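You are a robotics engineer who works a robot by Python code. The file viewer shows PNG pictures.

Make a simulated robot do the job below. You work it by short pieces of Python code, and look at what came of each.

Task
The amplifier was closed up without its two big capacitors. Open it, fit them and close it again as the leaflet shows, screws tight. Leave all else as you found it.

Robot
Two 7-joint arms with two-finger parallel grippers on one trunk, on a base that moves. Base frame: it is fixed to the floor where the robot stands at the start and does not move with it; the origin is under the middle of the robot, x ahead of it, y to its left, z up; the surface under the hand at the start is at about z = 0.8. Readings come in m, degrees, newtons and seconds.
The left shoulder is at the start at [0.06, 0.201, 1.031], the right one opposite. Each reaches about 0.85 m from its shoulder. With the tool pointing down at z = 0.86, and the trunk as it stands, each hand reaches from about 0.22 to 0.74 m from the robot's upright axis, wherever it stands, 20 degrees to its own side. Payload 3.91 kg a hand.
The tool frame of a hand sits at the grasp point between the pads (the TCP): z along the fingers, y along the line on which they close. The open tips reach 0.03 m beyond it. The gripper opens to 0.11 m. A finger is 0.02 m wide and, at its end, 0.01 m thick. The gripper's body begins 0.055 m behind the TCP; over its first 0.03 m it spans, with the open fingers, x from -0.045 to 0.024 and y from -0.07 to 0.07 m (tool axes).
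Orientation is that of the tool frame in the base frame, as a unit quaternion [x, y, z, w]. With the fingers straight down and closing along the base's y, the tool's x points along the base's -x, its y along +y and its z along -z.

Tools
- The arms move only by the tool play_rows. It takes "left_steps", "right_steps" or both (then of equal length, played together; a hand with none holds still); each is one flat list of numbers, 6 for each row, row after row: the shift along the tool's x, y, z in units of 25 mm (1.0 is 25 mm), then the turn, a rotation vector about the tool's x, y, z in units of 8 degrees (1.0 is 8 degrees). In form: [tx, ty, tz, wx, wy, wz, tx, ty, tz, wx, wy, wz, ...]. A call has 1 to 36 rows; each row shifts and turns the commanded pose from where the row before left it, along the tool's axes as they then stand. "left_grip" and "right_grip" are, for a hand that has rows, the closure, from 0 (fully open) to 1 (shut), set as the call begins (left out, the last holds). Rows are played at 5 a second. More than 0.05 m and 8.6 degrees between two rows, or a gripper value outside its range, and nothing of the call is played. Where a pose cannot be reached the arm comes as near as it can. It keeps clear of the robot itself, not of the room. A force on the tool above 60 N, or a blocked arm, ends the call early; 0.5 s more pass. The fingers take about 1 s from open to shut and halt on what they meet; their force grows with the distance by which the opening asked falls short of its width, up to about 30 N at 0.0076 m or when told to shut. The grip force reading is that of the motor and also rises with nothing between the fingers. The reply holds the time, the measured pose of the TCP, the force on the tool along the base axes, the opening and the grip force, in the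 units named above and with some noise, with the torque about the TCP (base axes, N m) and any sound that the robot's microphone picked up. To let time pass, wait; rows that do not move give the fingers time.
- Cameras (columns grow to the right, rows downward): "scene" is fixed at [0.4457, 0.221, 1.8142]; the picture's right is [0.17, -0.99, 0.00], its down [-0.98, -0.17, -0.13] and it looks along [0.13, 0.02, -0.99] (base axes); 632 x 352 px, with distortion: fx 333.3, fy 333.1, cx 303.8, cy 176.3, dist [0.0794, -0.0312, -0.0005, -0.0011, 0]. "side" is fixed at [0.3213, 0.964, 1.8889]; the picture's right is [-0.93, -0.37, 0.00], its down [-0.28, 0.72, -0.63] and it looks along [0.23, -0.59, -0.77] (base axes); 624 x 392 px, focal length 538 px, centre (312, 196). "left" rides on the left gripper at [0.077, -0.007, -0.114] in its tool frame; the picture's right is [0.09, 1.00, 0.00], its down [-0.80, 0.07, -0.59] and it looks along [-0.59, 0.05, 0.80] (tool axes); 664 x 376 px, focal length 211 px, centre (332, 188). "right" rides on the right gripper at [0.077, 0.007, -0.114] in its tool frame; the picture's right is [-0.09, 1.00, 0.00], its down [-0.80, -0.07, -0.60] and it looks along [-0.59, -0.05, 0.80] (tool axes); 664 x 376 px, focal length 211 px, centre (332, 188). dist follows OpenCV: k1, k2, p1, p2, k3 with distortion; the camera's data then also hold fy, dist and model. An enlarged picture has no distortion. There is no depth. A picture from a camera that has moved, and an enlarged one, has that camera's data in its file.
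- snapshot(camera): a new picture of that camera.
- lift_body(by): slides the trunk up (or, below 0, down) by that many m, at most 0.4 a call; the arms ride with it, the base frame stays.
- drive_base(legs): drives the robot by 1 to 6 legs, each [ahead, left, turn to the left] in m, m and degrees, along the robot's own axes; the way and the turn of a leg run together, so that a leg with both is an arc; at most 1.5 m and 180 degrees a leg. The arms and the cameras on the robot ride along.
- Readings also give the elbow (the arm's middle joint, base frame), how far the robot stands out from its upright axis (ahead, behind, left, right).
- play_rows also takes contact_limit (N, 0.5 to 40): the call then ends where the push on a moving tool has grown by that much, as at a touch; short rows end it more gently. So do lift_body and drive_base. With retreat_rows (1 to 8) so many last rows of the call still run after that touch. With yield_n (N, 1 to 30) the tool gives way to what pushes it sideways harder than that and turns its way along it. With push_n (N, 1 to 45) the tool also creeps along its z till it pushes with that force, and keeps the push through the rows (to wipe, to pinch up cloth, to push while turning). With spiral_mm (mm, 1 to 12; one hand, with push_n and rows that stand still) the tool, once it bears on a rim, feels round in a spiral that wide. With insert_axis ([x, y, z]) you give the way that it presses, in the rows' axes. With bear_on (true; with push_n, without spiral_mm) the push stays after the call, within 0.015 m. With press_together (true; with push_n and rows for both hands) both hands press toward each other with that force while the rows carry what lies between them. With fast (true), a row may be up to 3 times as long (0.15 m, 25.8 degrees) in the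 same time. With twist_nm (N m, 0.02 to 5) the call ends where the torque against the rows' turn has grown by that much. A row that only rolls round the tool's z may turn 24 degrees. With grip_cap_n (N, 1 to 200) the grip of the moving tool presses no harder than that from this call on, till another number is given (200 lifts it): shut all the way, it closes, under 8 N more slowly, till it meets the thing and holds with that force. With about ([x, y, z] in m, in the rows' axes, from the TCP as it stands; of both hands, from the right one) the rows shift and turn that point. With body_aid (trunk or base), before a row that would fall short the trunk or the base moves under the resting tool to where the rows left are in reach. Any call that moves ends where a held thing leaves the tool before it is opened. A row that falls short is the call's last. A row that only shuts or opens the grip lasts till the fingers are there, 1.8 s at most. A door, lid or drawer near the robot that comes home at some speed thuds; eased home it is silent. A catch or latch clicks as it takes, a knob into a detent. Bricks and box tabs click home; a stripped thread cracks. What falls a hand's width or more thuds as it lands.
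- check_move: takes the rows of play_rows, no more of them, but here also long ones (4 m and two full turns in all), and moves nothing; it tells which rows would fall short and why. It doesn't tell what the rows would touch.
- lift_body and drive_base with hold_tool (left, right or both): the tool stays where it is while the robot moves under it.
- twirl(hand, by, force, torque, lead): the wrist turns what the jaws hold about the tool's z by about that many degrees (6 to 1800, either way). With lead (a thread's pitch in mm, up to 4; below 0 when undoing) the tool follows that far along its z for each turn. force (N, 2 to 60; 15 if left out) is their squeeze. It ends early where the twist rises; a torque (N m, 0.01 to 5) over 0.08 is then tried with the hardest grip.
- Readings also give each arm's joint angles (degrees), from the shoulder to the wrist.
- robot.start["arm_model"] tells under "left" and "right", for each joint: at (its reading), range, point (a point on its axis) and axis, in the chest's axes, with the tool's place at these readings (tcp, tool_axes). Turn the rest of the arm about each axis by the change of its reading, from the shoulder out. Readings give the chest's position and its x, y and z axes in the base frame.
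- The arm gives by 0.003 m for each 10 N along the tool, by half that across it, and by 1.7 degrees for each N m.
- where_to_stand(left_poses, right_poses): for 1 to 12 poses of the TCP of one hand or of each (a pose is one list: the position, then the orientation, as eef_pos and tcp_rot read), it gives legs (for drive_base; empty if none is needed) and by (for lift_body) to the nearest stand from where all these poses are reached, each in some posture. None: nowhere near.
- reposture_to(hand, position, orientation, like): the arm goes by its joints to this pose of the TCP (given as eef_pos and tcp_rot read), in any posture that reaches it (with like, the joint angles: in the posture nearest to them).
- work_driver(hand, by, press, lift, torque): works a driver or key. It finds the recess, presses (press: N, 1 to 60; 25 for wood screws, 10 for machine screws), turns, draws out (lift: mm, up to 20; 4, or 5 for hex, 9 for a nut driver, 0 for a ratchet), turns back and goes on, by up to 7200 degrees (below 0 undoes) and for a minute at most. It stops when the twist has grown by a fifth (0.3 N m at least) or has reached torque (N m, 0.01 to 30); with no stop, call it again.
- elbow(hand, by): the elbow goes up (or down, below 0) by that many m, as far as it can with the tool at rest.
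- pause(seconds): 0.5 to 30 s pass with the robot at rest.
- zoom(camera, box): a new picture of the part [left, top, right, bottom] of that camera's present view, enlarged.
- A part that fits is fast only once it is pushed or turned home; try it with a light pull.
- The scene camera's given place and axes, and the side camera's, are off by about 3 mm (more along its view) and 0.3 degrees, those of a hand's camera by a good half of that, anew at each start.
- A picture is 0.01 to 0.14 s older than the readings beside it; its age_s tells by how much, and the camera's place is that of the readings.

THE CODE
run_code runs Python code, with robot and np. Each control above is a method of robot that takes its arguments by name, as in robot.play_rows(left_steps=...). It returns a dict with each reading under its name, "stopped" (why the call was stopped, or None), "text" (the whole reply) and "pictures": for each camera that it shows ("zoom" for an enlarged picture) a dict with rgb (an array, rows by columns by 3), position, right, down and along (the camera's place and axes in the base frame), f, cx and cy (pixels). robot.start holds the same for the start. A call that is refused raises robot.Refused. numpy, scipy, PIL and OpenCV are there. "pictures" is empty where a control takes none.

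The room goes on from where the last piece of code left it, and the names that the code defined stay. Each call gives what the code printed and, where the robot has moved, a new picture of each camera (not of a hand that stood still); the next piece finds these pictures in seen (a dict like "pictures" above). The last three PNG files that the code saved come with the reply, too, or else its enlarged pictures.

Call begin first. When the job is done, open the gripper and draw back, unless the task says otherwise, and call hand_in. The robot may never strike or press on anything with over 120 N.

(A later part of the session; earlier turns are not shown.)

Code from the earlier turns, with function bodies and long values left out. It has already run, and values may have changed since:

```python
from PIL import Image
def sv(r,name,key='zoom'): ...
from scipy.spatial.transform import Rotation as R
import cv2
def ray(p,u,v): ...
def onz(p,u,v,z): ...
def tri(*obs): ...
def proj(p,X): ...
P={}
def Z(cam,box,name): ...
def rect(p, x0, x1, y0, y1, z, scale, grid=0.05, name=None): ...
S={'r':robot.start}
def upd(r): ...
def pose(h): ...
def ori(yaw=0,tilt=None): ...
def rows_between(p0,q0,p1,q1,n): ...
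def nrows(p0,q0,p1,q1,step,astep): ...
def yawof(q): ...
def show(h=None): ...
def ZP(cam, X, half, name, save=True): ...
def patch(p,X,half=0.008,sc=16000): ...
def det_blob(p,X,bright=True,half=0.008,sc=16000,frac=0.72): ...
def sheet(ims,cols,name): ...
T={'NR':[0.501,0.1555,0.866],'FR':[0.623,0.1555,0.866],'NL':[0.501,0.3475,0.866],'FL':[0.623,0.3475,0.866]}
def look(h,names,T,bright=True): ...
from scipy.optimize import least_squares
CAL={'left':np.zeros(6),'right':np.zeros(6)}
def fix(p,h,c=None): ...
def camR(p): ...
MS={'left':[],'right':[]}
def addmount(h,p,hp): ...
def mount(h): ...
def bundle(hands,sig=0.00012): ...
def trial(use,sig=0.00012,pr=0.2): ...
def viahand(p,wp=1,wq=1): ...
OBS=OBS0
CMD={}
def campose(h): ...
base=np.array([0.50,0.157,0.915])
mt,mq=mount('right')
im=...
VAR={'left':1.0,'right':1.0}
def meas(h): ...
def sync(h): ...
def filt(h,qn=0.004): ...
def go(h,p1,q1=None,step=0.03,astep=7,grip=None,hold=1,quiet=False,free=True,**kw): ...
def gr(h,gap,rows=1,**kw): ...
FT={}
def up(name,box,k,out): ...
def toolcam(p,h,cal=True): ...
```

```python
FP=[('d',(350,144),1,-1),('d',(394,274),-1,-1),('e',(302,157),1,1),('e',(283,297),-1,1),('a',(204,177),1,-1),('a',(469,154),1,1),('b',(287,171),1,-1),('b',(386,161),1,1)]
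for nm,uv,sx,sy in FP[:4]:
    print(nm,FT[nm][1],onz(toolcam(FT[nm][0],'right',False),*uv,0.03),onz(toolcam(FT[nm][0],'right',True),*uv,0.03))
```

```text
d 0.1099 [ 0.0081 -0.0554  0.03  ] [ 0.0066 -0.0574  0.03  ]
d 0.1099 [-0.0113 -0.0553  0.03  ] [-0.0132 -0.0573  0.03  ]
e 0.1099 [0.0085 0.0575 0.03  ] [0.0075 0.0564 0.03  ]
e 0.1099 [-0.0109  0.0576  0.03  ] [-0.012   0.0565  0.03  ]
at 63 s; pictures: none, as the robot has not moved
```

```python
FPS={'right':[(FT[nm][0],FT[nm][1],uv,sx,sy) for nm,uv,sx,sy in FP]}
def bundle(hands,sig=0.0001):
    obs=[o for o in OBS if o[0] in hands];names=sorted({o[1] for o in obs})
    views=sorted({tuple(o[2]['position']) for o in obs})
    X0=np.concatenate([T[k] for k in names]) if names else np.zeros(0);nh=6*len(hands)+3;nv=nh+len(X0)
    def res(x,ret=False):
        out=[];x=x*1e-3;zt,w,e0=x[nh-3:nh]+[0.03,0.0095,0.0008]
        for h,k,p,uv in obs:
            c=x[6*hands.index(h):][:6];j=3*names.index(k);X=X0[j:j+3]+x[nh+j:][:3]
            pv=viah(p,h)
            o,d=ray(fix(pv,h,c),*uv);o=o+x[nv+3*views.index(tuple(p['position'])):][:3];e=(X-o)-d*((X-o)@d);out+=list(e/sig)
        for h in hands:
            for p,g,uv,sx,sy in FPS.get(h,[]):
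                X=np.array([sx*w,sy*(g/2+e0),zt]);o,d=ray(fix(toolcam(p,h,False),h,x[6*hands.index(h):][:6]),*uv);e=(X-o)-d*((X-o)@d);out+=list(e/0.00015)
        if ret: return np.array(out).reshape(-1,3)*sig*1000
        for i in range(len(hands)): out+=list(x[6*i:6*i+3]/0.002)+list(x[6*i+3:6*i+6]/np.radians(0.25))
        out+=list(x[nh-3:nh]/0.001)+list(x[nv:]/0.00045)
        for grp in (['NR','NL','FR','FL'],['H0','H1','H2','H3']):
            zs=[X0[3*names.index(k)+2]+x[nh+3*names.index(k)+2] for k in grp if k in names]
            out+=[(z-np.mean(zs))/0.0001 for z in zs]
        return np.array(out)
    cache={}
    def viah(p,h):
        if id(p) not in cache:
            global mt,mq
            mt,mq=mount(h);cache[id(p)]=viahand(p,0.5,0.4)
        return cache[id(p)]
    s=least_squares(res,np.zeros(nv+3*len(views)),method='lm')
    cov=np.sqrt(np.diag(np.linalg.inv(s.jac.T@s.jac)));x=s.x*1e-3
    for i,h in enumerate(hands): CAL[h]=x[6*i:6*i+6];print(h,CAL[h][:3]*1000,np.degrees(CAL[h][3:]),'sd',cov[6*i:6*i+3],np.degrees(cov[6*i+3:6*i+6]*1e-3))
    print('tip',x[nh-3:nh]+[0.03,0.0095,0.0008],'cost',s.cost)
    for j,k in enumerate(names): T[k]=X0[3*j:3*j+3]+x[nh+3*j:][:3];print(k,T[k],'sd',np.round(cov[nh+3*j:][:3],2))
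    print(np.round(np.linalg.norm(res(s.x,True),axis=1),2))
MOUNT={'right':mount('right')}
_mount=mount
def mount(h): return MOUNT[h] if h in MOUNT else _mount(h)
print(MOUNT['right'][0],len(MS['right']))
bundle(['right'])
go('right',[0.52,-0.07,0.85],ori(0),grip=1.0)
r=go('right',[0.52,-0.07,0.822],step=0.002,contact_limit=3,hold=0);print(r['text'][:300]);print(CMD['right'][0])
go('right',CMD['right'][0]+[0,0,0.01])
```

```text
[ 0.0767  0.0068 -0.1133] 25
right [ 0.6216 -0.9757  1.596 ] [ 0.0143 -0.1106  0.165 ] sd [0.5107 0.4061 0.9511] [0.1228 0.1877 0.0907]
tip [0.0296 0.0096 0.0008] cost 11.439102093707204
FL [0.62   0.3484 0.8694] sd [0.41 0.6  1.16]
FR [0.6189 0.1567 0.8694] sd [0.62 0.47 1.16]
H0 [0.502  0.1019 0.8154] sd [0.34 0.35 1.5 ]
H1 [0.502  0.0739 0.8154] sd [0.33 0.28 1.5 ]
H2 [0.502  0.0459 0.8154] sd [0.33 0.3  1.5 ]
H3 [0.5019 0.0179 0.8154] sd [0.34 0.4  1.5 ]
NL [0.4971 0.3487 0.8694] sd [0.42 0.35 1.16]
NR [0.4976 0.1572 0.8694] sd [0.3  0.23 1.16]
[0.01 0.02 0.01 0.02 0.04 0.02 0.02 0.01 0.02 0.02 0.02 0.   0.01 0.01
 0.01 0.01 0.01 0.   0.05 0.05 0.02 0.02 0.07 0.04 0.05 0.03 0.05 0.07
 0.08 0.11]
right [ 0.5197 -0.0689  0.8514] ypr [-0.1 -0.  -0.2] F [0.1, 0.1, 0.4] T [0.0, -0.01, -0.04] gap 0.0 gf 22.7 | t 64.1 
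right [ 0.5177 -0.0673  0.836 ] ypr [-0.1 -0.  -0.2] F [-0.6, -0.7, -0.7] T [0.03, 0.01, 0.02] gap 0.0 gf 23.1 | t 66.5 stopped in row 9 (right hand): the force on the tool changed by as much as was asked; the commanded pose now lies on the row's line, as far along as the tool got
time: 66.5
left_eef_pos: [0.348, 0.4815, 1.1037]
left_tcp_rot: [0.001, 1.0, -0.002, -0.001]
left_force: [0.7, -0.3, 0.5]
left_ft_torque: [0.0, 0.01, -0.04]
left_finger_gap: 0.1099
left_gripper_force: 0.1
left_joint angles: [3.0, -9.0, -5.6, 102.8, -20.8, 83.6, -6.7]
left_elbow: [0.0379, 0.4458, 1.34
[ 0.5179 -0.0682  0.8362]
right [ 0.5196 -0.0694  0.848 ] ypr [-0.1 -0.1 -0.2] F [-0.3, 0.0, 0.0] T [0.02, 0.01, -0.02] gap 0.0 gf 22.5 | t 67.1
at 67 s; pictures: scene, right, side
```

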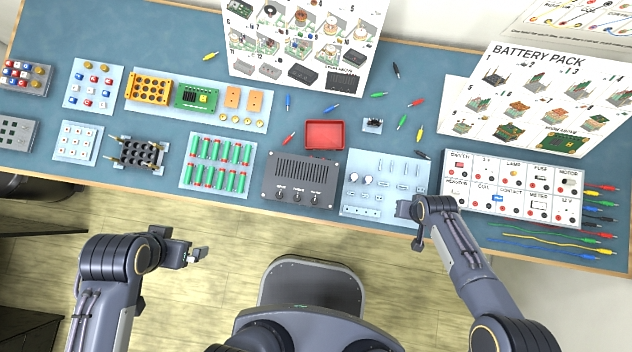

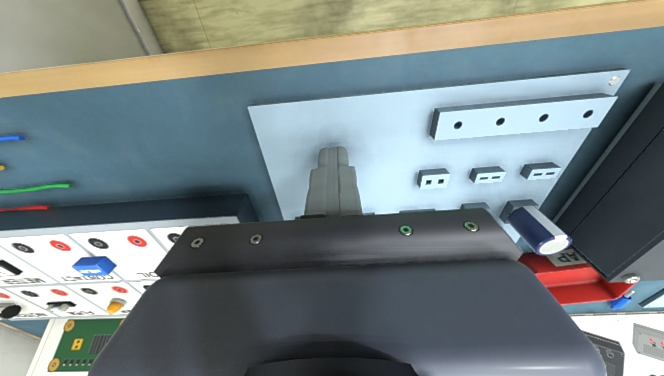

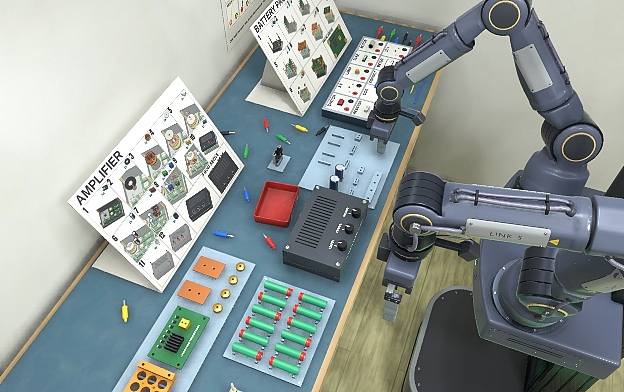

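```python
def F(h): return np.array(S['r'][h+'_force'])
def probe(h,z0,z1,dz=0.0005,fmax=4):
    p=CMD[h][0].copy();go(h,[p[0],p[1],z0],step=0.01,quiet=True)
    out=[]
    for z in np.arange(z0-dz,z1,-dz):
        c=CMD[h][0];go(h,[c[0],c[1],z],hold=3,quiet=True,free=abs(F(h)[2])<1)
        out.append((round(z,4),F(h)[2],pose(h)[0][2]))
        if F(h)[2]>fmax: break
    print(out);return out
probe('right',0.838,0.829)
go('right',[0.52,-0.07,0.93],ori(0));go('right',[0.535,0.165,0.93]);
probe('right',0.899,0.885)
go('right',[0.535,0.165,0.93])
```

```text
[(np.float64(0.8375), np.float64(-0.1), np.float64(0.8387)), (np.float64(0.837), np.float64(0.3), np.float64(0.8366)), (np.float64(0.8365), np.float64(-0.5), np.float64(0.8366)), (np.float64(0.836), np.float64(1.4), np.float64(0.8366)), (np.float64(0.8355), np.float64(2.5), np.float64(0.8366)), (np.float64(0.835), np.float64(2.2), np.float64(0.8366)), (np.float64(0.8345), np.float64(4.8), np.float64(0.8366))]
right [ 0.5202 -0.071   0.93  ] ypr [-0.1  0.1  0.3] F [0.7, -0.2, 0.2] T [-0.01, 0.03, 0.03] gap 0.0 gf 22.9 | t 75.6 
right [0.5347 0.1646 0.9321] ypr [-0.1  0.1  0.2] F [0.1, -0.3, 0.6] T [0.05, -0.02, 0.02] gap 0.0 gf 22.5 | t 78.4 
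[(np.float64(0.8985), np.float64(-0.6), np.float64(0.8984)), (np.float64(0.898), np.float64(0.5), np.float64(0.8978)), (np.float64(0.8975), np.float64(-0.3), np.float64(0.8981)), (np.float64(0.897), np.float64(0.5), np.float64(0.8964)), (np.float64(0.8965), np.float64(0.7), np.float64(0.8961)), (np.float64(0.896), np.float64(0.5), np.float64(0.8962)), (np.float64(0.8955), np.float64(0.6), np.float64(0.8957)), (np.float64(0.895), np.float64(0.9), np.float64(0.895)), (np.float64(0.8945), np.float64(-0.5), np.float64(0.895)), (np.float64(0.894), np.float64(1.7), np.float64(0.895)), (np.float64(0.8935), np.float64(1.7), np.float64(0.895)), (np.float64(0.893), np.float64(4.4), np.float64(0.895))]
right [0.5348 0.1658 0.9299] ypr [-0.1  0.1  0.2] F [0.4, 0.1, -0.1] T [0.01, 0.0, 0.03] gap 0.0 gf 22.3 | t 91.3
at 91 s; pictures: scene, right, side
```

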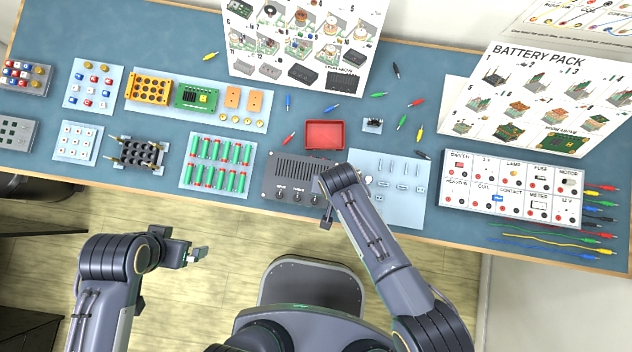

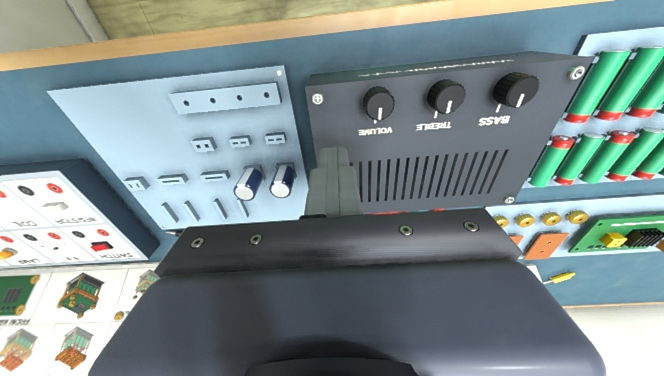

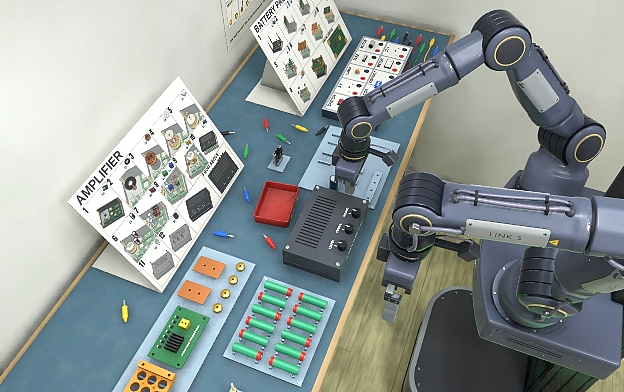

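```python
TIP=0.0296;ZMAT=0.8066;ZLID=0.8649
def wcam(p,h,hp=None):
    pp,q=CMD[h] if hp is None else hp;t=toolcam(p,h);o=dict(p)
    o['position']=pp+q.apply(t['position'])
    for k in('right','down','along'): o[k]=q.apply(t[k])
    return o
def V(h,X,half=55,name=None):
    H,W=376,664
    base=dict(f=211.,cx=332.,cy=188.);u,v=proj(wcam(base,h),X);hh=half*H/W
    u=min(max(u,half),W-half);v=min(max(v,hh),H-hh)
    p=robot.zoom(camera=h,box=[int(round(b)) for b in [u-half,v-hh,u+half,v+hh]])['pictures']['zoom'];p['hand']=pose(h)
    o=wcam(p,h);o['raw']=p
    if name: P[name]=o;Image.fromarray(p['rgb']).save(name+'.png')
    return o
def top(p,X,half=0.02,sc=10000,grid=0.005): return rect(p,X[0]-half,X[0]+half,X[1]-half,X[1]+half,X[2],sc,grid=grid)
KN={'V':[0.504,0.203,0.882],'T':[0.504,0.253,0.882],'B':[0.504,0.303,0.882]}
gr('right',0.06)
KV={};ims=[]
for j,pos in enumerate([[0.57,0.253,0.94],[0.47,0.253,0.93]]):
    go('right',pos,ori(0),hold=2)
    for k in 'BTV': KV[j,k]=V('right',KN[k]);ims.append(top(KV[j,k],KN[k],0.016))
sheet(ims,3,'a');V('right',[0.5,0.253,0.86],110,'b');
```

```text
right [0.5687 0.2532 0.9397] ypr [-0.1  0.1  0.1] F [0.6, 0.5, -0.2] T [0.02, 0.02, 0.01] gap 0.06 gf 0.0 | t 93.9 
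right [0.4701 0.2518 0.9292] ypr [-0.1  0.   0.1] F [-0.6, -0.5, 0.3] T [-0.01, 0.0, -0.03] gap 0.06 gf 0.0 | t 95.3
at 95 s; pictures: scene, right, side, a.png, b.png
```

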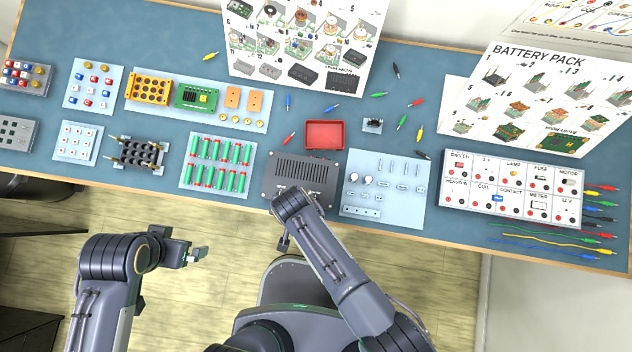

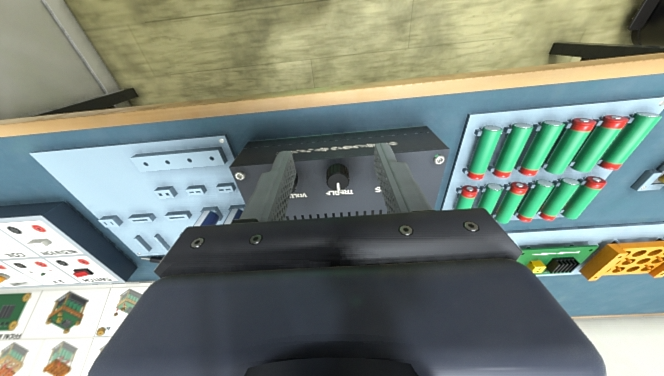

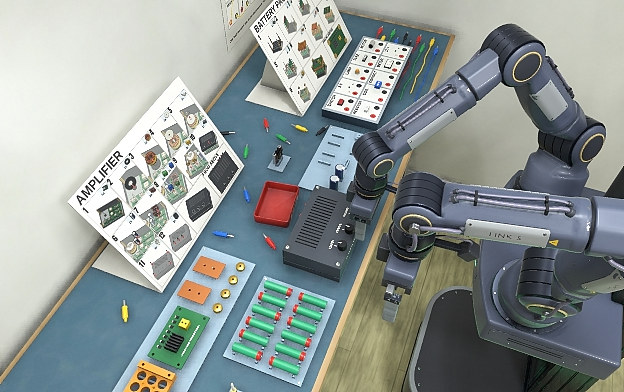

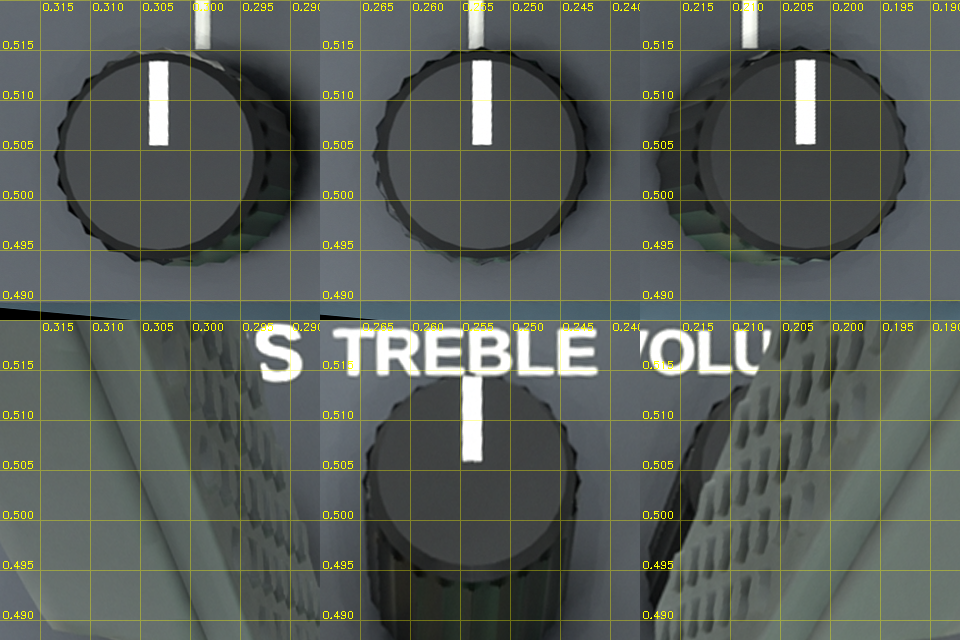

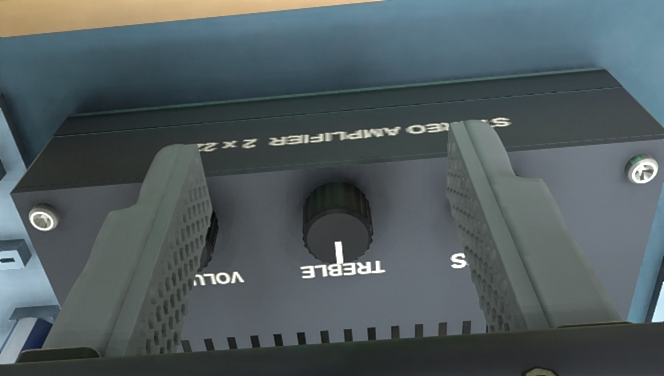

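```python
KN={'V':np.array([0.5046,0.2032,0.8825]),'T':np.array([0.5046,0.2532,0.8825]),'B':np.array([0.5046,0.3032,0.8825])}
def tr(h,d,n=1,hold=3,**kw):
    c=CMD[h][0];return go(h,c+np.array(d),step=np.linalg.norm(d)/n+1e-9,hold=hold,quiet=True,free=False,**kw)
gr('right',0.034)
go('right',[0.5046,0.2032,0.93],ori(0));go('right',[0.5046,0.2032,0.918],hold=2)
p=V('right',KN['V'],55,'a');Image.fromarray(top(p,KN['V'],0.02)).save('b.png')
go('right',[0.5046,0.2032,0.8985],step=0.005,contact_limit=6)
gr('right',0,4);show('right')
```

```text
right [0.5048 0.2019 0.9297] ypr [-0.1  0.1  0.1] F [0.2, -1.1, -0.1] T [-0.03, -0.02, 0.0] gap 0.0339 gf 0.0 | t 97.2 
right [0.5037 0.2037 0.9174] ypr [-0.1  0.1 -0. ] F [-0.2, -0.4, 0.2] T [-0.01, 0.0, -0.01] gap 0.0339 gf 0.1 | t 97.8 
right [0.5043 0.2032 0.8999] ypr [-0.1  0.1  0.1] F [0.6, 0.7, -0.1] T [0.0, -0.01, -0.02] gap 0.0339 gf 0.1 | t 99.0 
right [0.5047 0.2028 0.8997] ypr [ 0.3 -0.1 -0. ] F [2.4, 1.6, -0.1] T [0.03, -0.05, 0.01] gap 0.0212 gf 29.6 | t 100.6
at 101 s; pictures: scene, right, side, a.png, b.png
```

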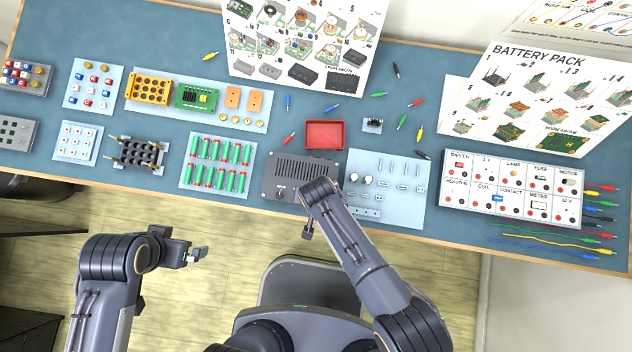

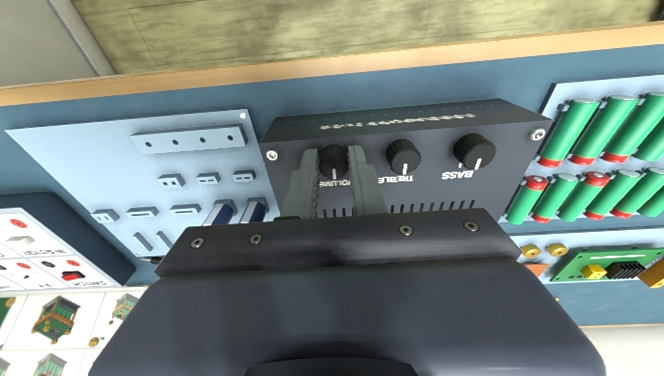

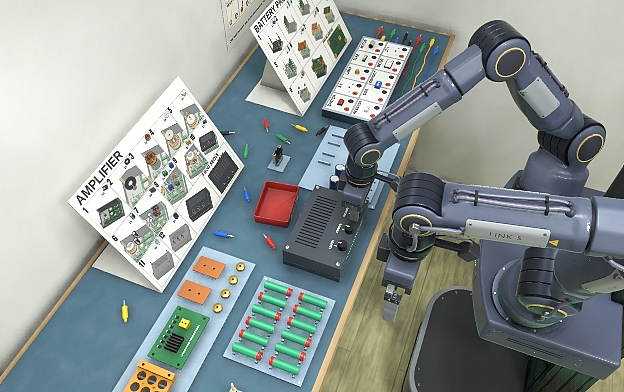

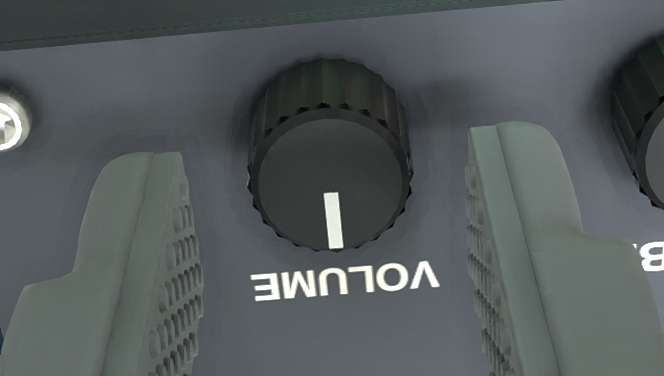

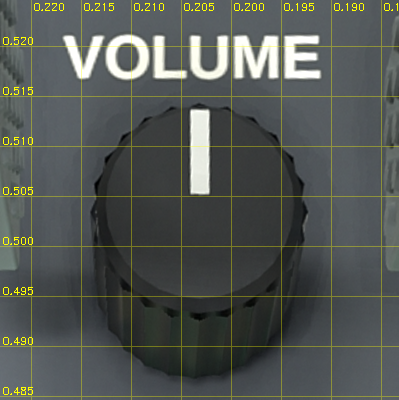

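```python
REC={}
REC['V_grip']=CMD['right']
def pull(h,n,dz=0.001,fmax=22):
    for i in range(n):
        tr(h,[0,0,dz]);print(round(CMD[h][0][2],4),pose(h)[0],F(h),S['r'][h+'_finger_gap'],[l for l in S['r']['text'].split('\n') if 'sound' in l or 'heard' in l])
        if abs(F(h)[2])>fmax or S['r']['stopped']: break
pull('right',6)
V('right',[0.5,0.2,0.86],110,'a');
```

```text
0.8997 [0.5047 0.2028 0.8997] [3.2 2.6 0.8] 0.0212 []
0.9007 [0.5047 0.2028 0.8997] [ 2.9  1.9 -1.8] 0.0212 []
0.9017 [0.5047 0.2027 0.8997] [ 3.   2.8 -3.1] 0.0212 []
0.9027 [0.5048 0.2018 0.9037] [ 0.8  0.7 -0.3] 0.0212 ['heard: pop']
0.9037 [0.5054 0.2032 0.9043] [ 0.2  2.3 -0.6] 0.0212 []
0.9047 [0.5042 0.2032 0.9049] [ 0.5  1.2 -1.3] 0.0212 []
at 106 s; pictures: scene, right, side, a.png
```

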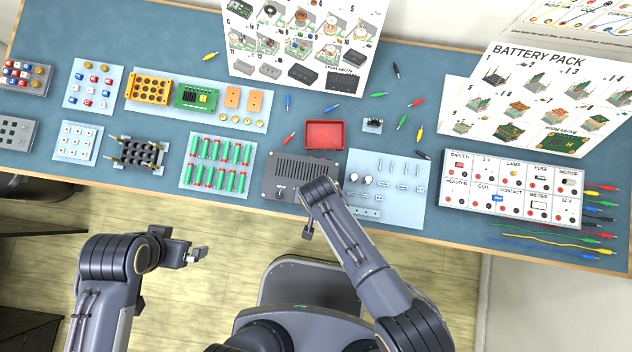

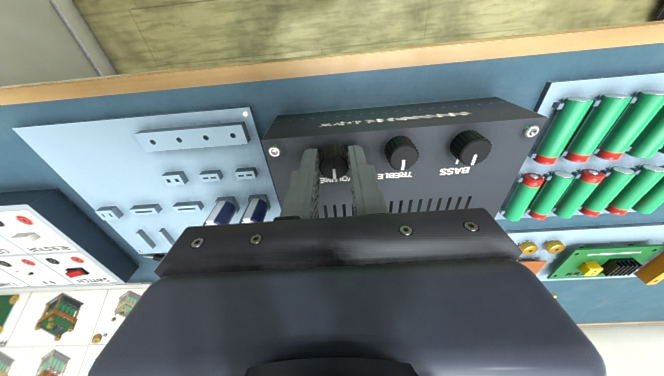

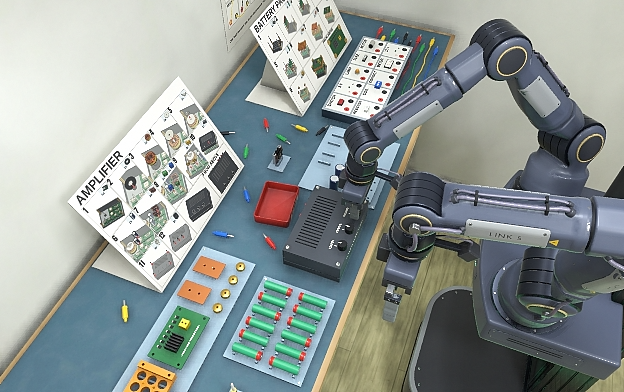

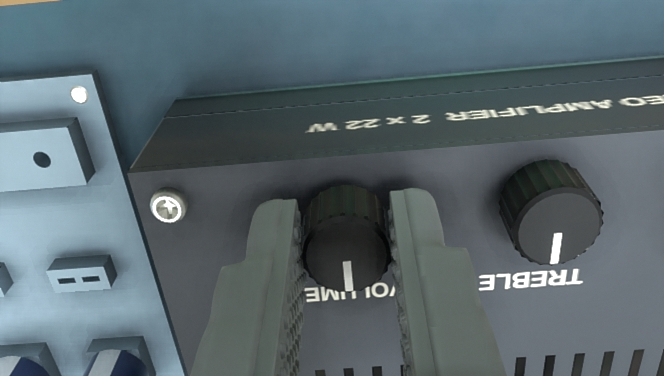

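```python
def heard(): return [l for l in S['r']['text'].split('\n') if 'heard' in l]
tr('right',[0,0,0.02],n=5,contact_limit=8);show('right')
tr('right',[0,0,0.015],n=1)
p=V('right',[0.5046,0.2032,0.873],55,'a')
KP={'V':[0.645,0.105],'T':[0.675,0.078],'B':[0.645,0.05]}
go('right',[0.645,0.105,0.94]);go('right',[0.645,0.105,0.85],step=0.02)
r=go('right',[0.645,0.105,0.835],step=0.002,contact_limit=2.5,hold=0);print(CMD['right'][0])
V('right',[0.645,0.105,0.815],80,'b');
```

```text
right [0.5058 0.2024 0.9252] ypr [0.3 0.  0. ] F [0.3, 0.4, 1.0] T [0.01, -0.01, 0.0] gap 0.0212 gf 30.0 | t 107.8 
right [0.6457 0.1022 0.9416] ypr [0.3 0.  0. ] F [0.5, -0.7, -0.5] T [0.03, -0.01, 0.01] gap 0.0212 gf 30.3 | t 110.5 
right [0.6452 0.1058 0.8496] ypr [ 0.5 -0.2  0.1] F [0.2, -0.1, -0.7] T [-0.04, 0.01, 0.0] gap 0.0212 gf 30.0 | t 111.8 
right [0.6453 0.105  0.838 ] ypr [ 0.5 -0.1  0.1] F [-0.7, -0.9, 1.1] T [0.0, -0.01, -0.01] gap 0.0212 gf 30.0 | t 113.9 stopped in row 8 (right hand): the force on the tool changed by as much as was asked; the commanded pose now lies on the row's line, as far along as the tool got
[0.6452 0.1053 0.8386]
at 114 s; pictures: scene, right, side, a.png, b.png
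```

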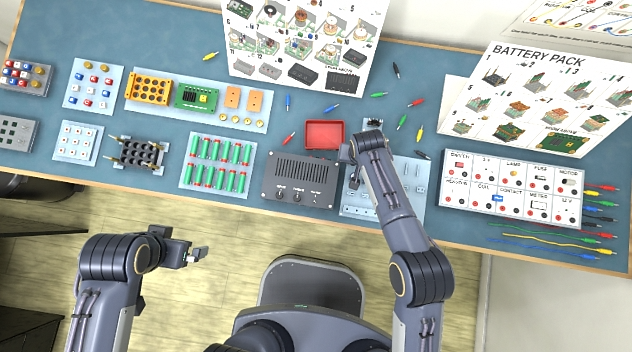

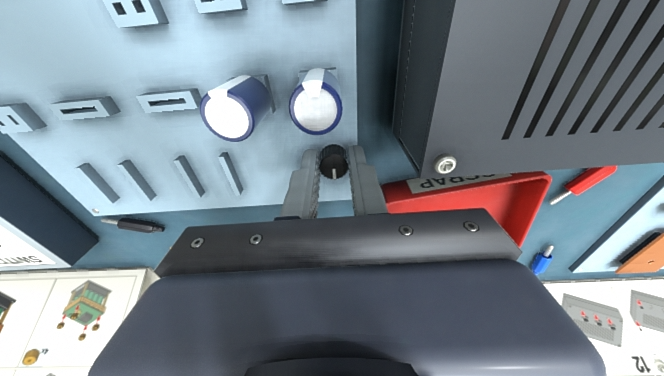

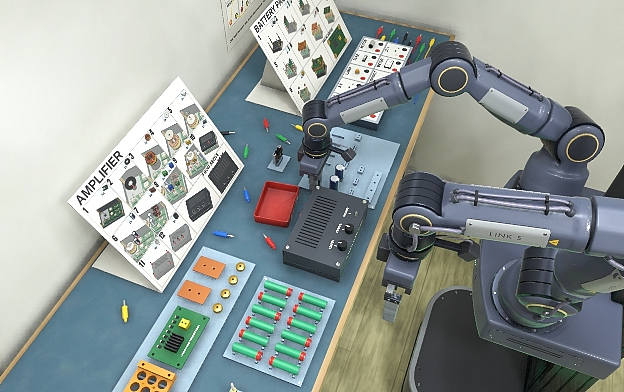

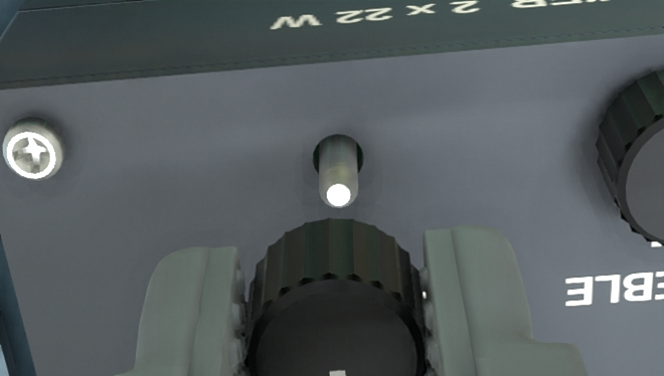

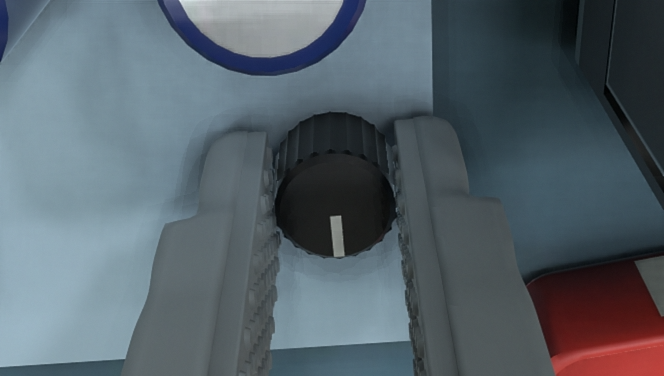

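```python
REC['V_put']=CMD['right']
gr('right',0.034,2);go('right',[0.645,0.105,0.94],ori(0),quiet=True)
def knob_off(k):
    x,y,_=KN[k]
    go('right',[x,y,0.935],ori(0),quiet=True);go('right',[x,y,0.918],hold=2,quiet=True)
    p=V('right',KN[k]);im=top(p,KN[k],0.02)
    r=go('right',[x,y,0.8987],step=0.005,contact_limit=6)
    if r['stopped']: return im
    gr('right',0,4);show('right');REC[k+'_grip']=CMD['right']
    r=tr('right',[0,0,0.008],n=8,contact_limit=12);print(heard());show('right')
    if r['stopped']: return im
    r=tr('right',[0,0,0.018],n=4,contact_limit=8,hold=0)
    if r['stopped']: show('right');return im
    go('right',[x,y,0.94],quiet=True);X,Y=KP[k]
    go('right',[X,Y,0.94],quiet=True);go('right',[X,Y,0.846],step=0.02)
    r=go('right',[X,Y,0.835],step=0.002,contact_limit=2.5,hold=0);REC[k+'_put']=CMD['right']
    gr('right',0.034,2);go('right',[X,Y,0.94],ori(0),quiet=True)
    return im
i1=knob_off('T');i2=knob_off('B');sheet([i1,i2],2,'a')
go('right',[0.68,0.07,0.93],ori(0));V('right',[0.65,0.078,0.82],110,'b');
```

```text
right [0.5039 0.2532 0.8975] ypr [-0.1 -0.1 -0.1] F [-0.5, -0.3, 0.0] T [-0.01, 0.02, 0.0] gap 0.034 gf 0.0 | t 119.9 
right [0.5038 0.2533 0.8976] ypr [-0.1 -0.  -0.2] F [0.4, -3.7, 0.1] T [-0.07, 0.03, 0.04] gap 0.021 gf 29.8 | t 121.3 
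['heard: pop']
right [0.5039 0.2519 0.9075] ypr [0. 0. 0.] F [-0.5, 0.7, -1.2] T [0.0, 0.01, 0.0] gap 0.021 gf 30.2 | t 123.7 
right [0.6747 0.0773 0.8455] ypr [-0.1 -0.1 -0.1] F [-0.6, 0.5, 0.2] T [-0.01, -0.01, -0.01] gap 0.021 gf 30.4 | t 129.5 
right [0.6743 0.0782 0.8378] ypr [ 0.   0.  -0.1] F [-0.8, 0.0, 0.2] T [0.0, 0.02, 0.0] gap 0.021 gf 30.1 | t 131.2 stopped in row 6 (right hand): the force on the tool changed by as much as was asked; the commanded pose now lies on the row's line, as far along as the tool got
right [0.5046 0.3043 0.8976] ypr [-0.3  0.2  0.2] F [-0.2, -1.0, 0.4] T [0.02, 0.01, -0.01] gap 0.034 gf 0.0 | t 137.8 
right [0.5064 0.3027 0.8992] ypr [-0.3  0.2  0.1] F [0.3, -3.1, -0.6] T [-0.05, -0.03, 0.02] gap 0.021 gf 29.8 | t 139.4 
['heard: pop']
right [0.5061 0.3033 0.9067] ypr [-0.3  0.2  0.2] F [0.0, -2.1, -0.7] T [-0.08, 0.0, -0.01] gap 0.021 gf 29.7 | t 142.6 
right [0.6461 0.0499 0.8456] ypr [-0.1  0.2  0.1] F [0.1, -0.7, -0.5] T [0.0, -0.03, 0.0] gap 0.021 gf 30.5 | t 148.5 
right [0.6453 0.0493 0.8384] ypr [-0.1  0.2  0.1] F [0.3, -0.3, 0.0] T [0.02, -0.01, -0.01] gap 0.021 gf 30.3 | t 150.3 stopped in row 6 (right hand): the force on the tool changed by as much as was asked; the commanded pose now lies on the row's line, as far along as the tool got
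right [0.6781 0.0714 0.9313] ypr [-0.1  0.1 -0. ] F [0.3, 0.4, -0.7] T [-0.04, -0.01, 0.01] gap 0.0338 gf 0.0 | t 153.7
at 154 s; pictures: scene, right, side, a.png, b.png
```

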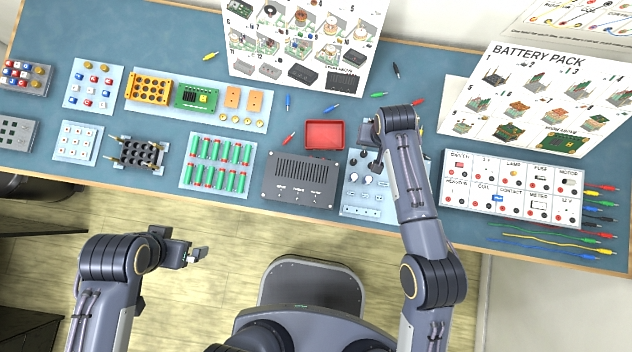

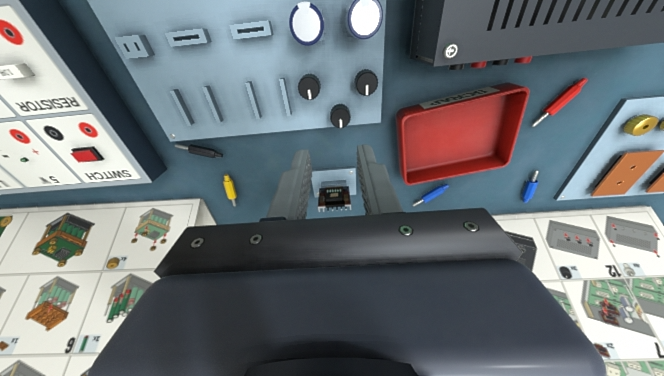

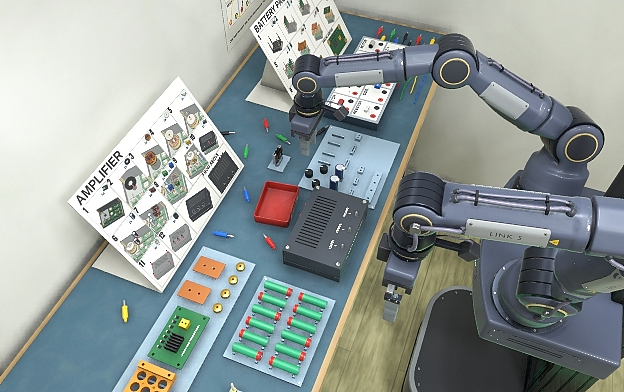

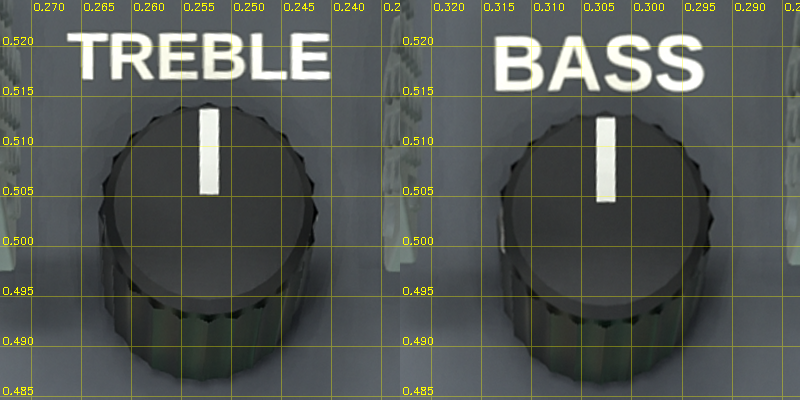

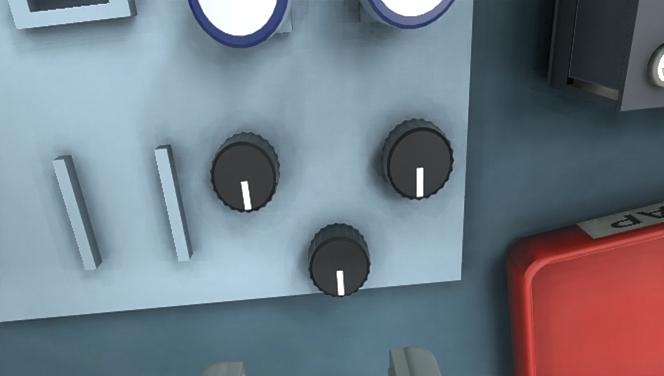

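```python
def ringfit(p,X,r0=0.00367,half=0.008,sc=16000,search=0.003,sign=1):
    # circle of known radius by radial gradient vote; sign=1: brighter inside
    im=patch(p,X,half,sc);g=cv2.GaussianBlur(im.astype(np.float32).mean(2),(0,0),1.0)
    gx=cv2.Sobel(g,cv2.CV_32F,1,0);gy=cv2.Sobel(g,cv2.CV_32F,0,1)
    th=np.linspace(0,2*np.pi,90,endpoint=False);c=half*sc-0.5
    from scipy.ndimage import map_coordinates as mc
    def score(U,Vv,r):
        xs=U[...,None]+r*np.cos(th);ys=Vv[...,None]+r*np.sin(th)
        d=-sign*(mc(gx,[ys,xs],order=1)*np.cos(th)+mc(gy,[ys,xs],order=1)*np.sin(th))
        return (np.sign(d)*np.sqrt(np.abs(d))).mean(-1)
    best=(-1e9,)
    a=np.arange(-search*sc,search*sc+1,1.5);U,Vv=np.meshgrid(c+a,c+a)
    for r in r0*sc*np.array([0.97,1,1.03]):
        s=score(U,Vv,r);i=np.unravel_index(s.argmax(),s.shape)
        if s[i]>best[0]: best=(s[i],U[i],Vv[i],r)
    a=np.arange(-2,2.1,0.25);U,Vv=np.meshgrid(best[1]+a,best[2]+a);r1=best[3]
    for r in r1+np.arange(-1.5,1.6,0.5):
        s=score(U,Vv,r);i=np.unravel_index(s.argmax(),s.shape)
        if s[i]>best[0]: best=(s[i],U[i],Vv[i],r)
    _,u,v,r=best;im=im.copy();cv2.circle(im,(int(u*16),int(v*16)),int(r*16),(255,0,0),1,cv2.LINE_AA,4)
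    return np.array([X[0]+half-(v+0.5)/sc,X[1]+half-(u+0.5)/sc,X[2]]),im,r/sc,best[0]
ZS=0.8694
def centre(h,X,z,q,r0=0.00367,sign=1,it=2,half=0.008):
    X=np.array(X,float);ims=[]
    for i in range(it):
        go(h,[X[0],X[1],z],q,step=0.01,hold=2,quiet=True,free=False)
        W,im,r,s=ringfit(V(h,X),X,r0,sign=sign,half=half);ims.append(im)
        print('seen',W,'off mm',np.round((W-CMD[h][0])[:2]*1e3,2),'r',round(r*1e3,2),'score',round(s,1));X=W
    return X,ims
gr('right',0.02)
go('right',[0.4976,0.1572,0.94],ori(0));go('right',[0.4976,0.1572,0.91],ori(0))
X,ims=centre('right',[0.4976,0.1572,ZS],0.902,ori(0));sheet(ims,2,'a');V('right',X,55,'b');
```

```text
right [0.497  0.1584 0.9353] ypr [-0.1 -0.5  0.1] F [-0.7, 0.5, 0.1] T [-0.03, -0.04, 0.01] gap 0.0199 gf 0.1 | t 156.2 
right [0.4986 0.1573 0.9093] ypr [ 0.  -0.1 -0.1] F [0.1, -0.3, -0.9] T [0.03, -0.01, -0.04] gap 0.0199 gf 0.0 | t 157.0 
seen [0.4978 0.1578 0.8694] off mm [0.17 0.58] r 3.67 score 15.2
seen [0.4971 0.1576 0.8694] off mm [-0.67 -0.22] r 3.64 score 14.6
at 158 s; pictures: scene, right, side, a.png, b.png
```

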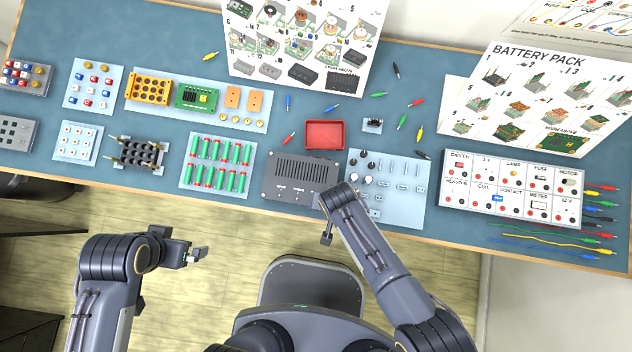

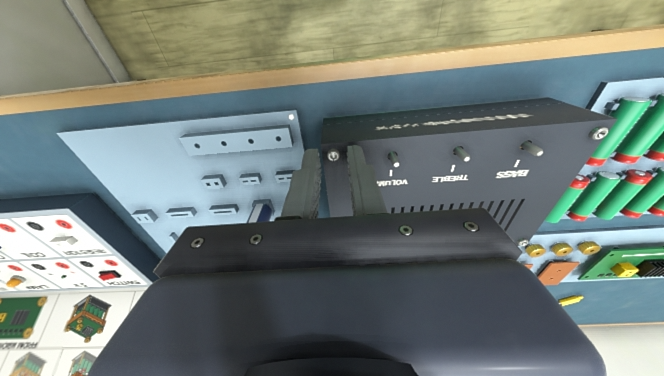

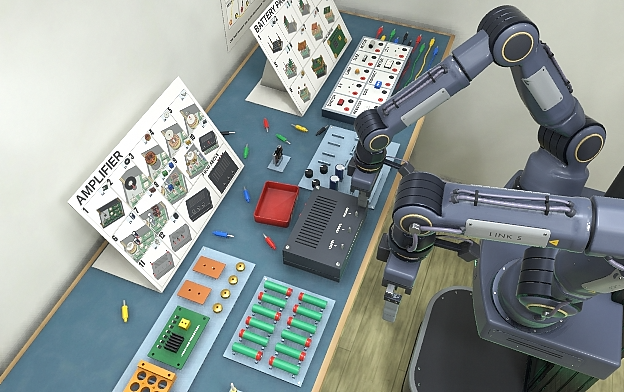

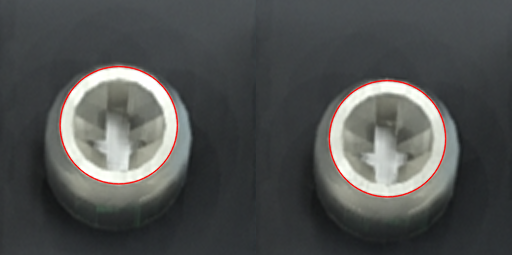

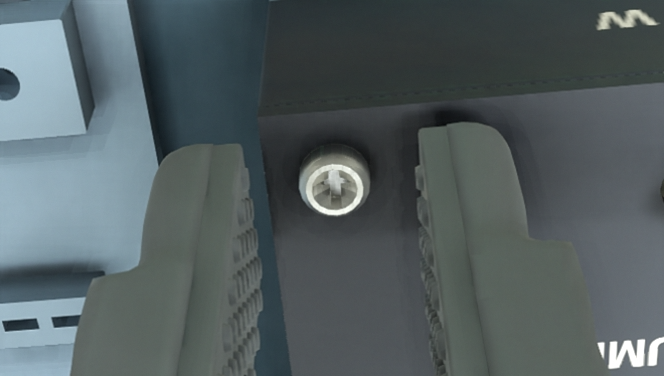

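```python
r=go('right',[0.4975,0.1576,0.8953],step=0.002,contact_limit=4,free=False)
gr('right',0,4);show('right');V('right',[0.4975,0.1576,ZS],55,'a')
r=upd(robot.twirl(hand='right',by=-360,force=30,torque=0.3,lead=-0.8));print(r['text'])
sync('right');print(CMD['right'][0],yawof(CMD['right'][1]));V('right',[0.4975,0.1576,ZS],55,'b');
```

```text
right [0.4979 0.157  0.8946] ypr [ 0.  -0.1 -0.1] F [0.2, 0.3, 0.7] T [-0.02, -0.03, -0.01] gap 0.0202 gf 0.1 | t 159.6 
right [0.4978 0.1568 0.8947] ypr [-0.1 -0.1 -0.2] F [0.2, -2.9, 2.8] T [-0.04, 0.01, -0.02] gap 0.0081 gf 29.5 | t 161.2 
time: 183.1
left_eef_pos: [0.348, 0.4819, 1.1035]
left_tcp_rot: [0.001, 1.0, -0.002, -0.001]
left_force: [0.0, 0.6, -0.4]
left_mean force: [-0.09, 0.0, -0.2]
left_ft_torque: [0.02, 0.02, 0.0]
left_finger_gap: 0.1099
left_gripper_force: 0.0
left_joint angles: [3.0, -9.0, -5.6, 102.8, -20.8, 83.6, -6.7]
left_elbow: [0.0371, 0.4453, 1.3461]
right_eef_pos: [0.4987, 0.156, 0.8967]
right_tcp_rot: [1.0, 0.006, -0.003, 0.0]
right_force: [1.2, 0.3, 0.0]
right_mean force: [-0.48, 0.48, -0.39]
right_ft_torque: [0.0, 0.04, -0.02]
right_finger_gap: 0.0156
right_gripper_force: 0.1
right_joint angles: [-12.0, 53.3, 28.3, 87.2, -44.3, 64.1, -121.3]
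right_elbow: [0.3533, -0.0856, 1.2378]
trunk travel left (down, up): [-0.474, 0.116]
robot x, y, heading: [0.0329, 0.1338, 0.0]
stands out: [0.571, 0.287, 0.42, 0.287]
chest position: [0.0324, 0.1334, 1.0306]
chest axes: [[1.0, -0.0029, -0.0016], [0.0029, 1.0, -0.0008], [0.0016, 0.0008, 1.0]]
fingers rolled: -360.0
strokes: 3
[0.4982 0.156  0.8964] [-179.2895   -0.3081   -0.0786]
at 183 s; pictures: scene, right, side, a.png, b.png
```

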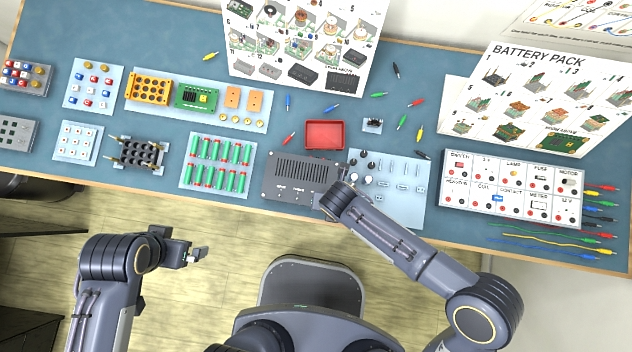

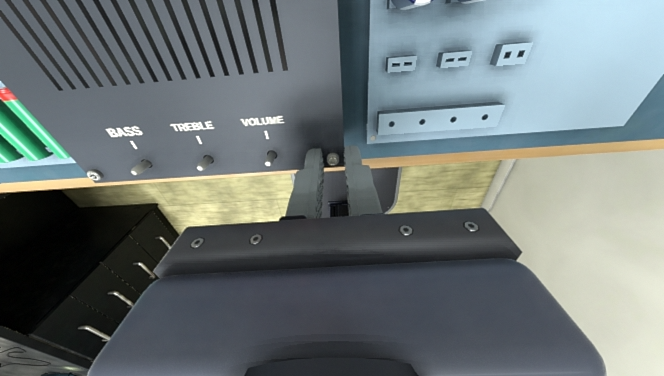

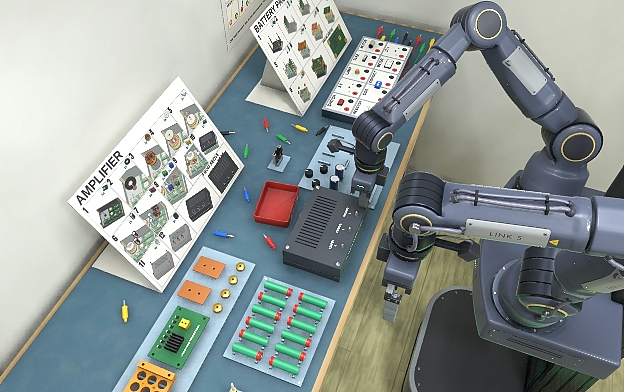

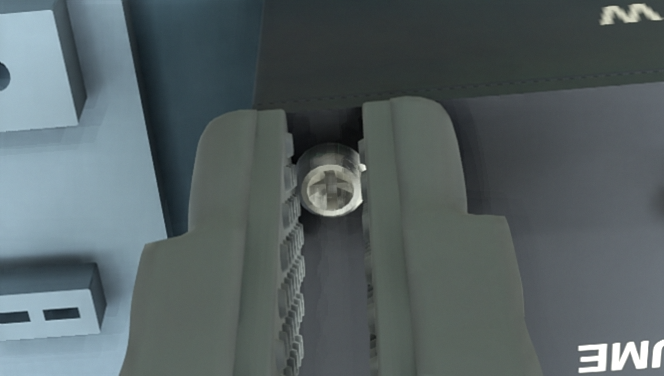

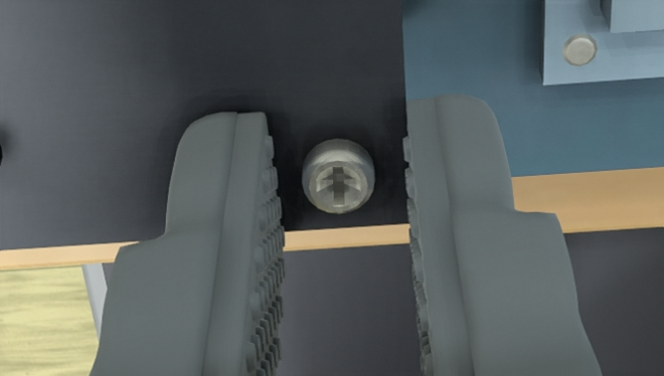

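```python
def tw(h,by,force=30,torque=0.3,lead=0.8):
    r=upd(robot.twirl(hand=h,by=by,force=force,torque=torque,lead=lead*np.sign(by)));sync(h)
    L=r['text'].split('\n');i=[j for j,l in enumerate(L) if l.startswith('chest axes')][0]
    print(L[i+1:],'| stopped:',r['stopped']);show(h);return r
tw('right',-405)
p=V('right',[0.4975,0.1576,ZS],55,'a');Image.fromarray(top(p,[0.4975,0.157,ZS+0.0017],0.012,16000,0.002)).save('b.png')
Z('side',[335,190,385,222],'c');
```

```text
['fingers rolled: -405.0', 'strokes: 4'] | stopped: None
right [0.4983 0.1569 0.8986] ypr [46.1 -0.4 -0.4] F [0.3, 0.1, 0.1] T [0.02, -0.01, 0.03] gap 0.0148 gf 0.0 | t 222.7
at 223 s; pictures: scene, right, side, a.png, b.png, c.png
```

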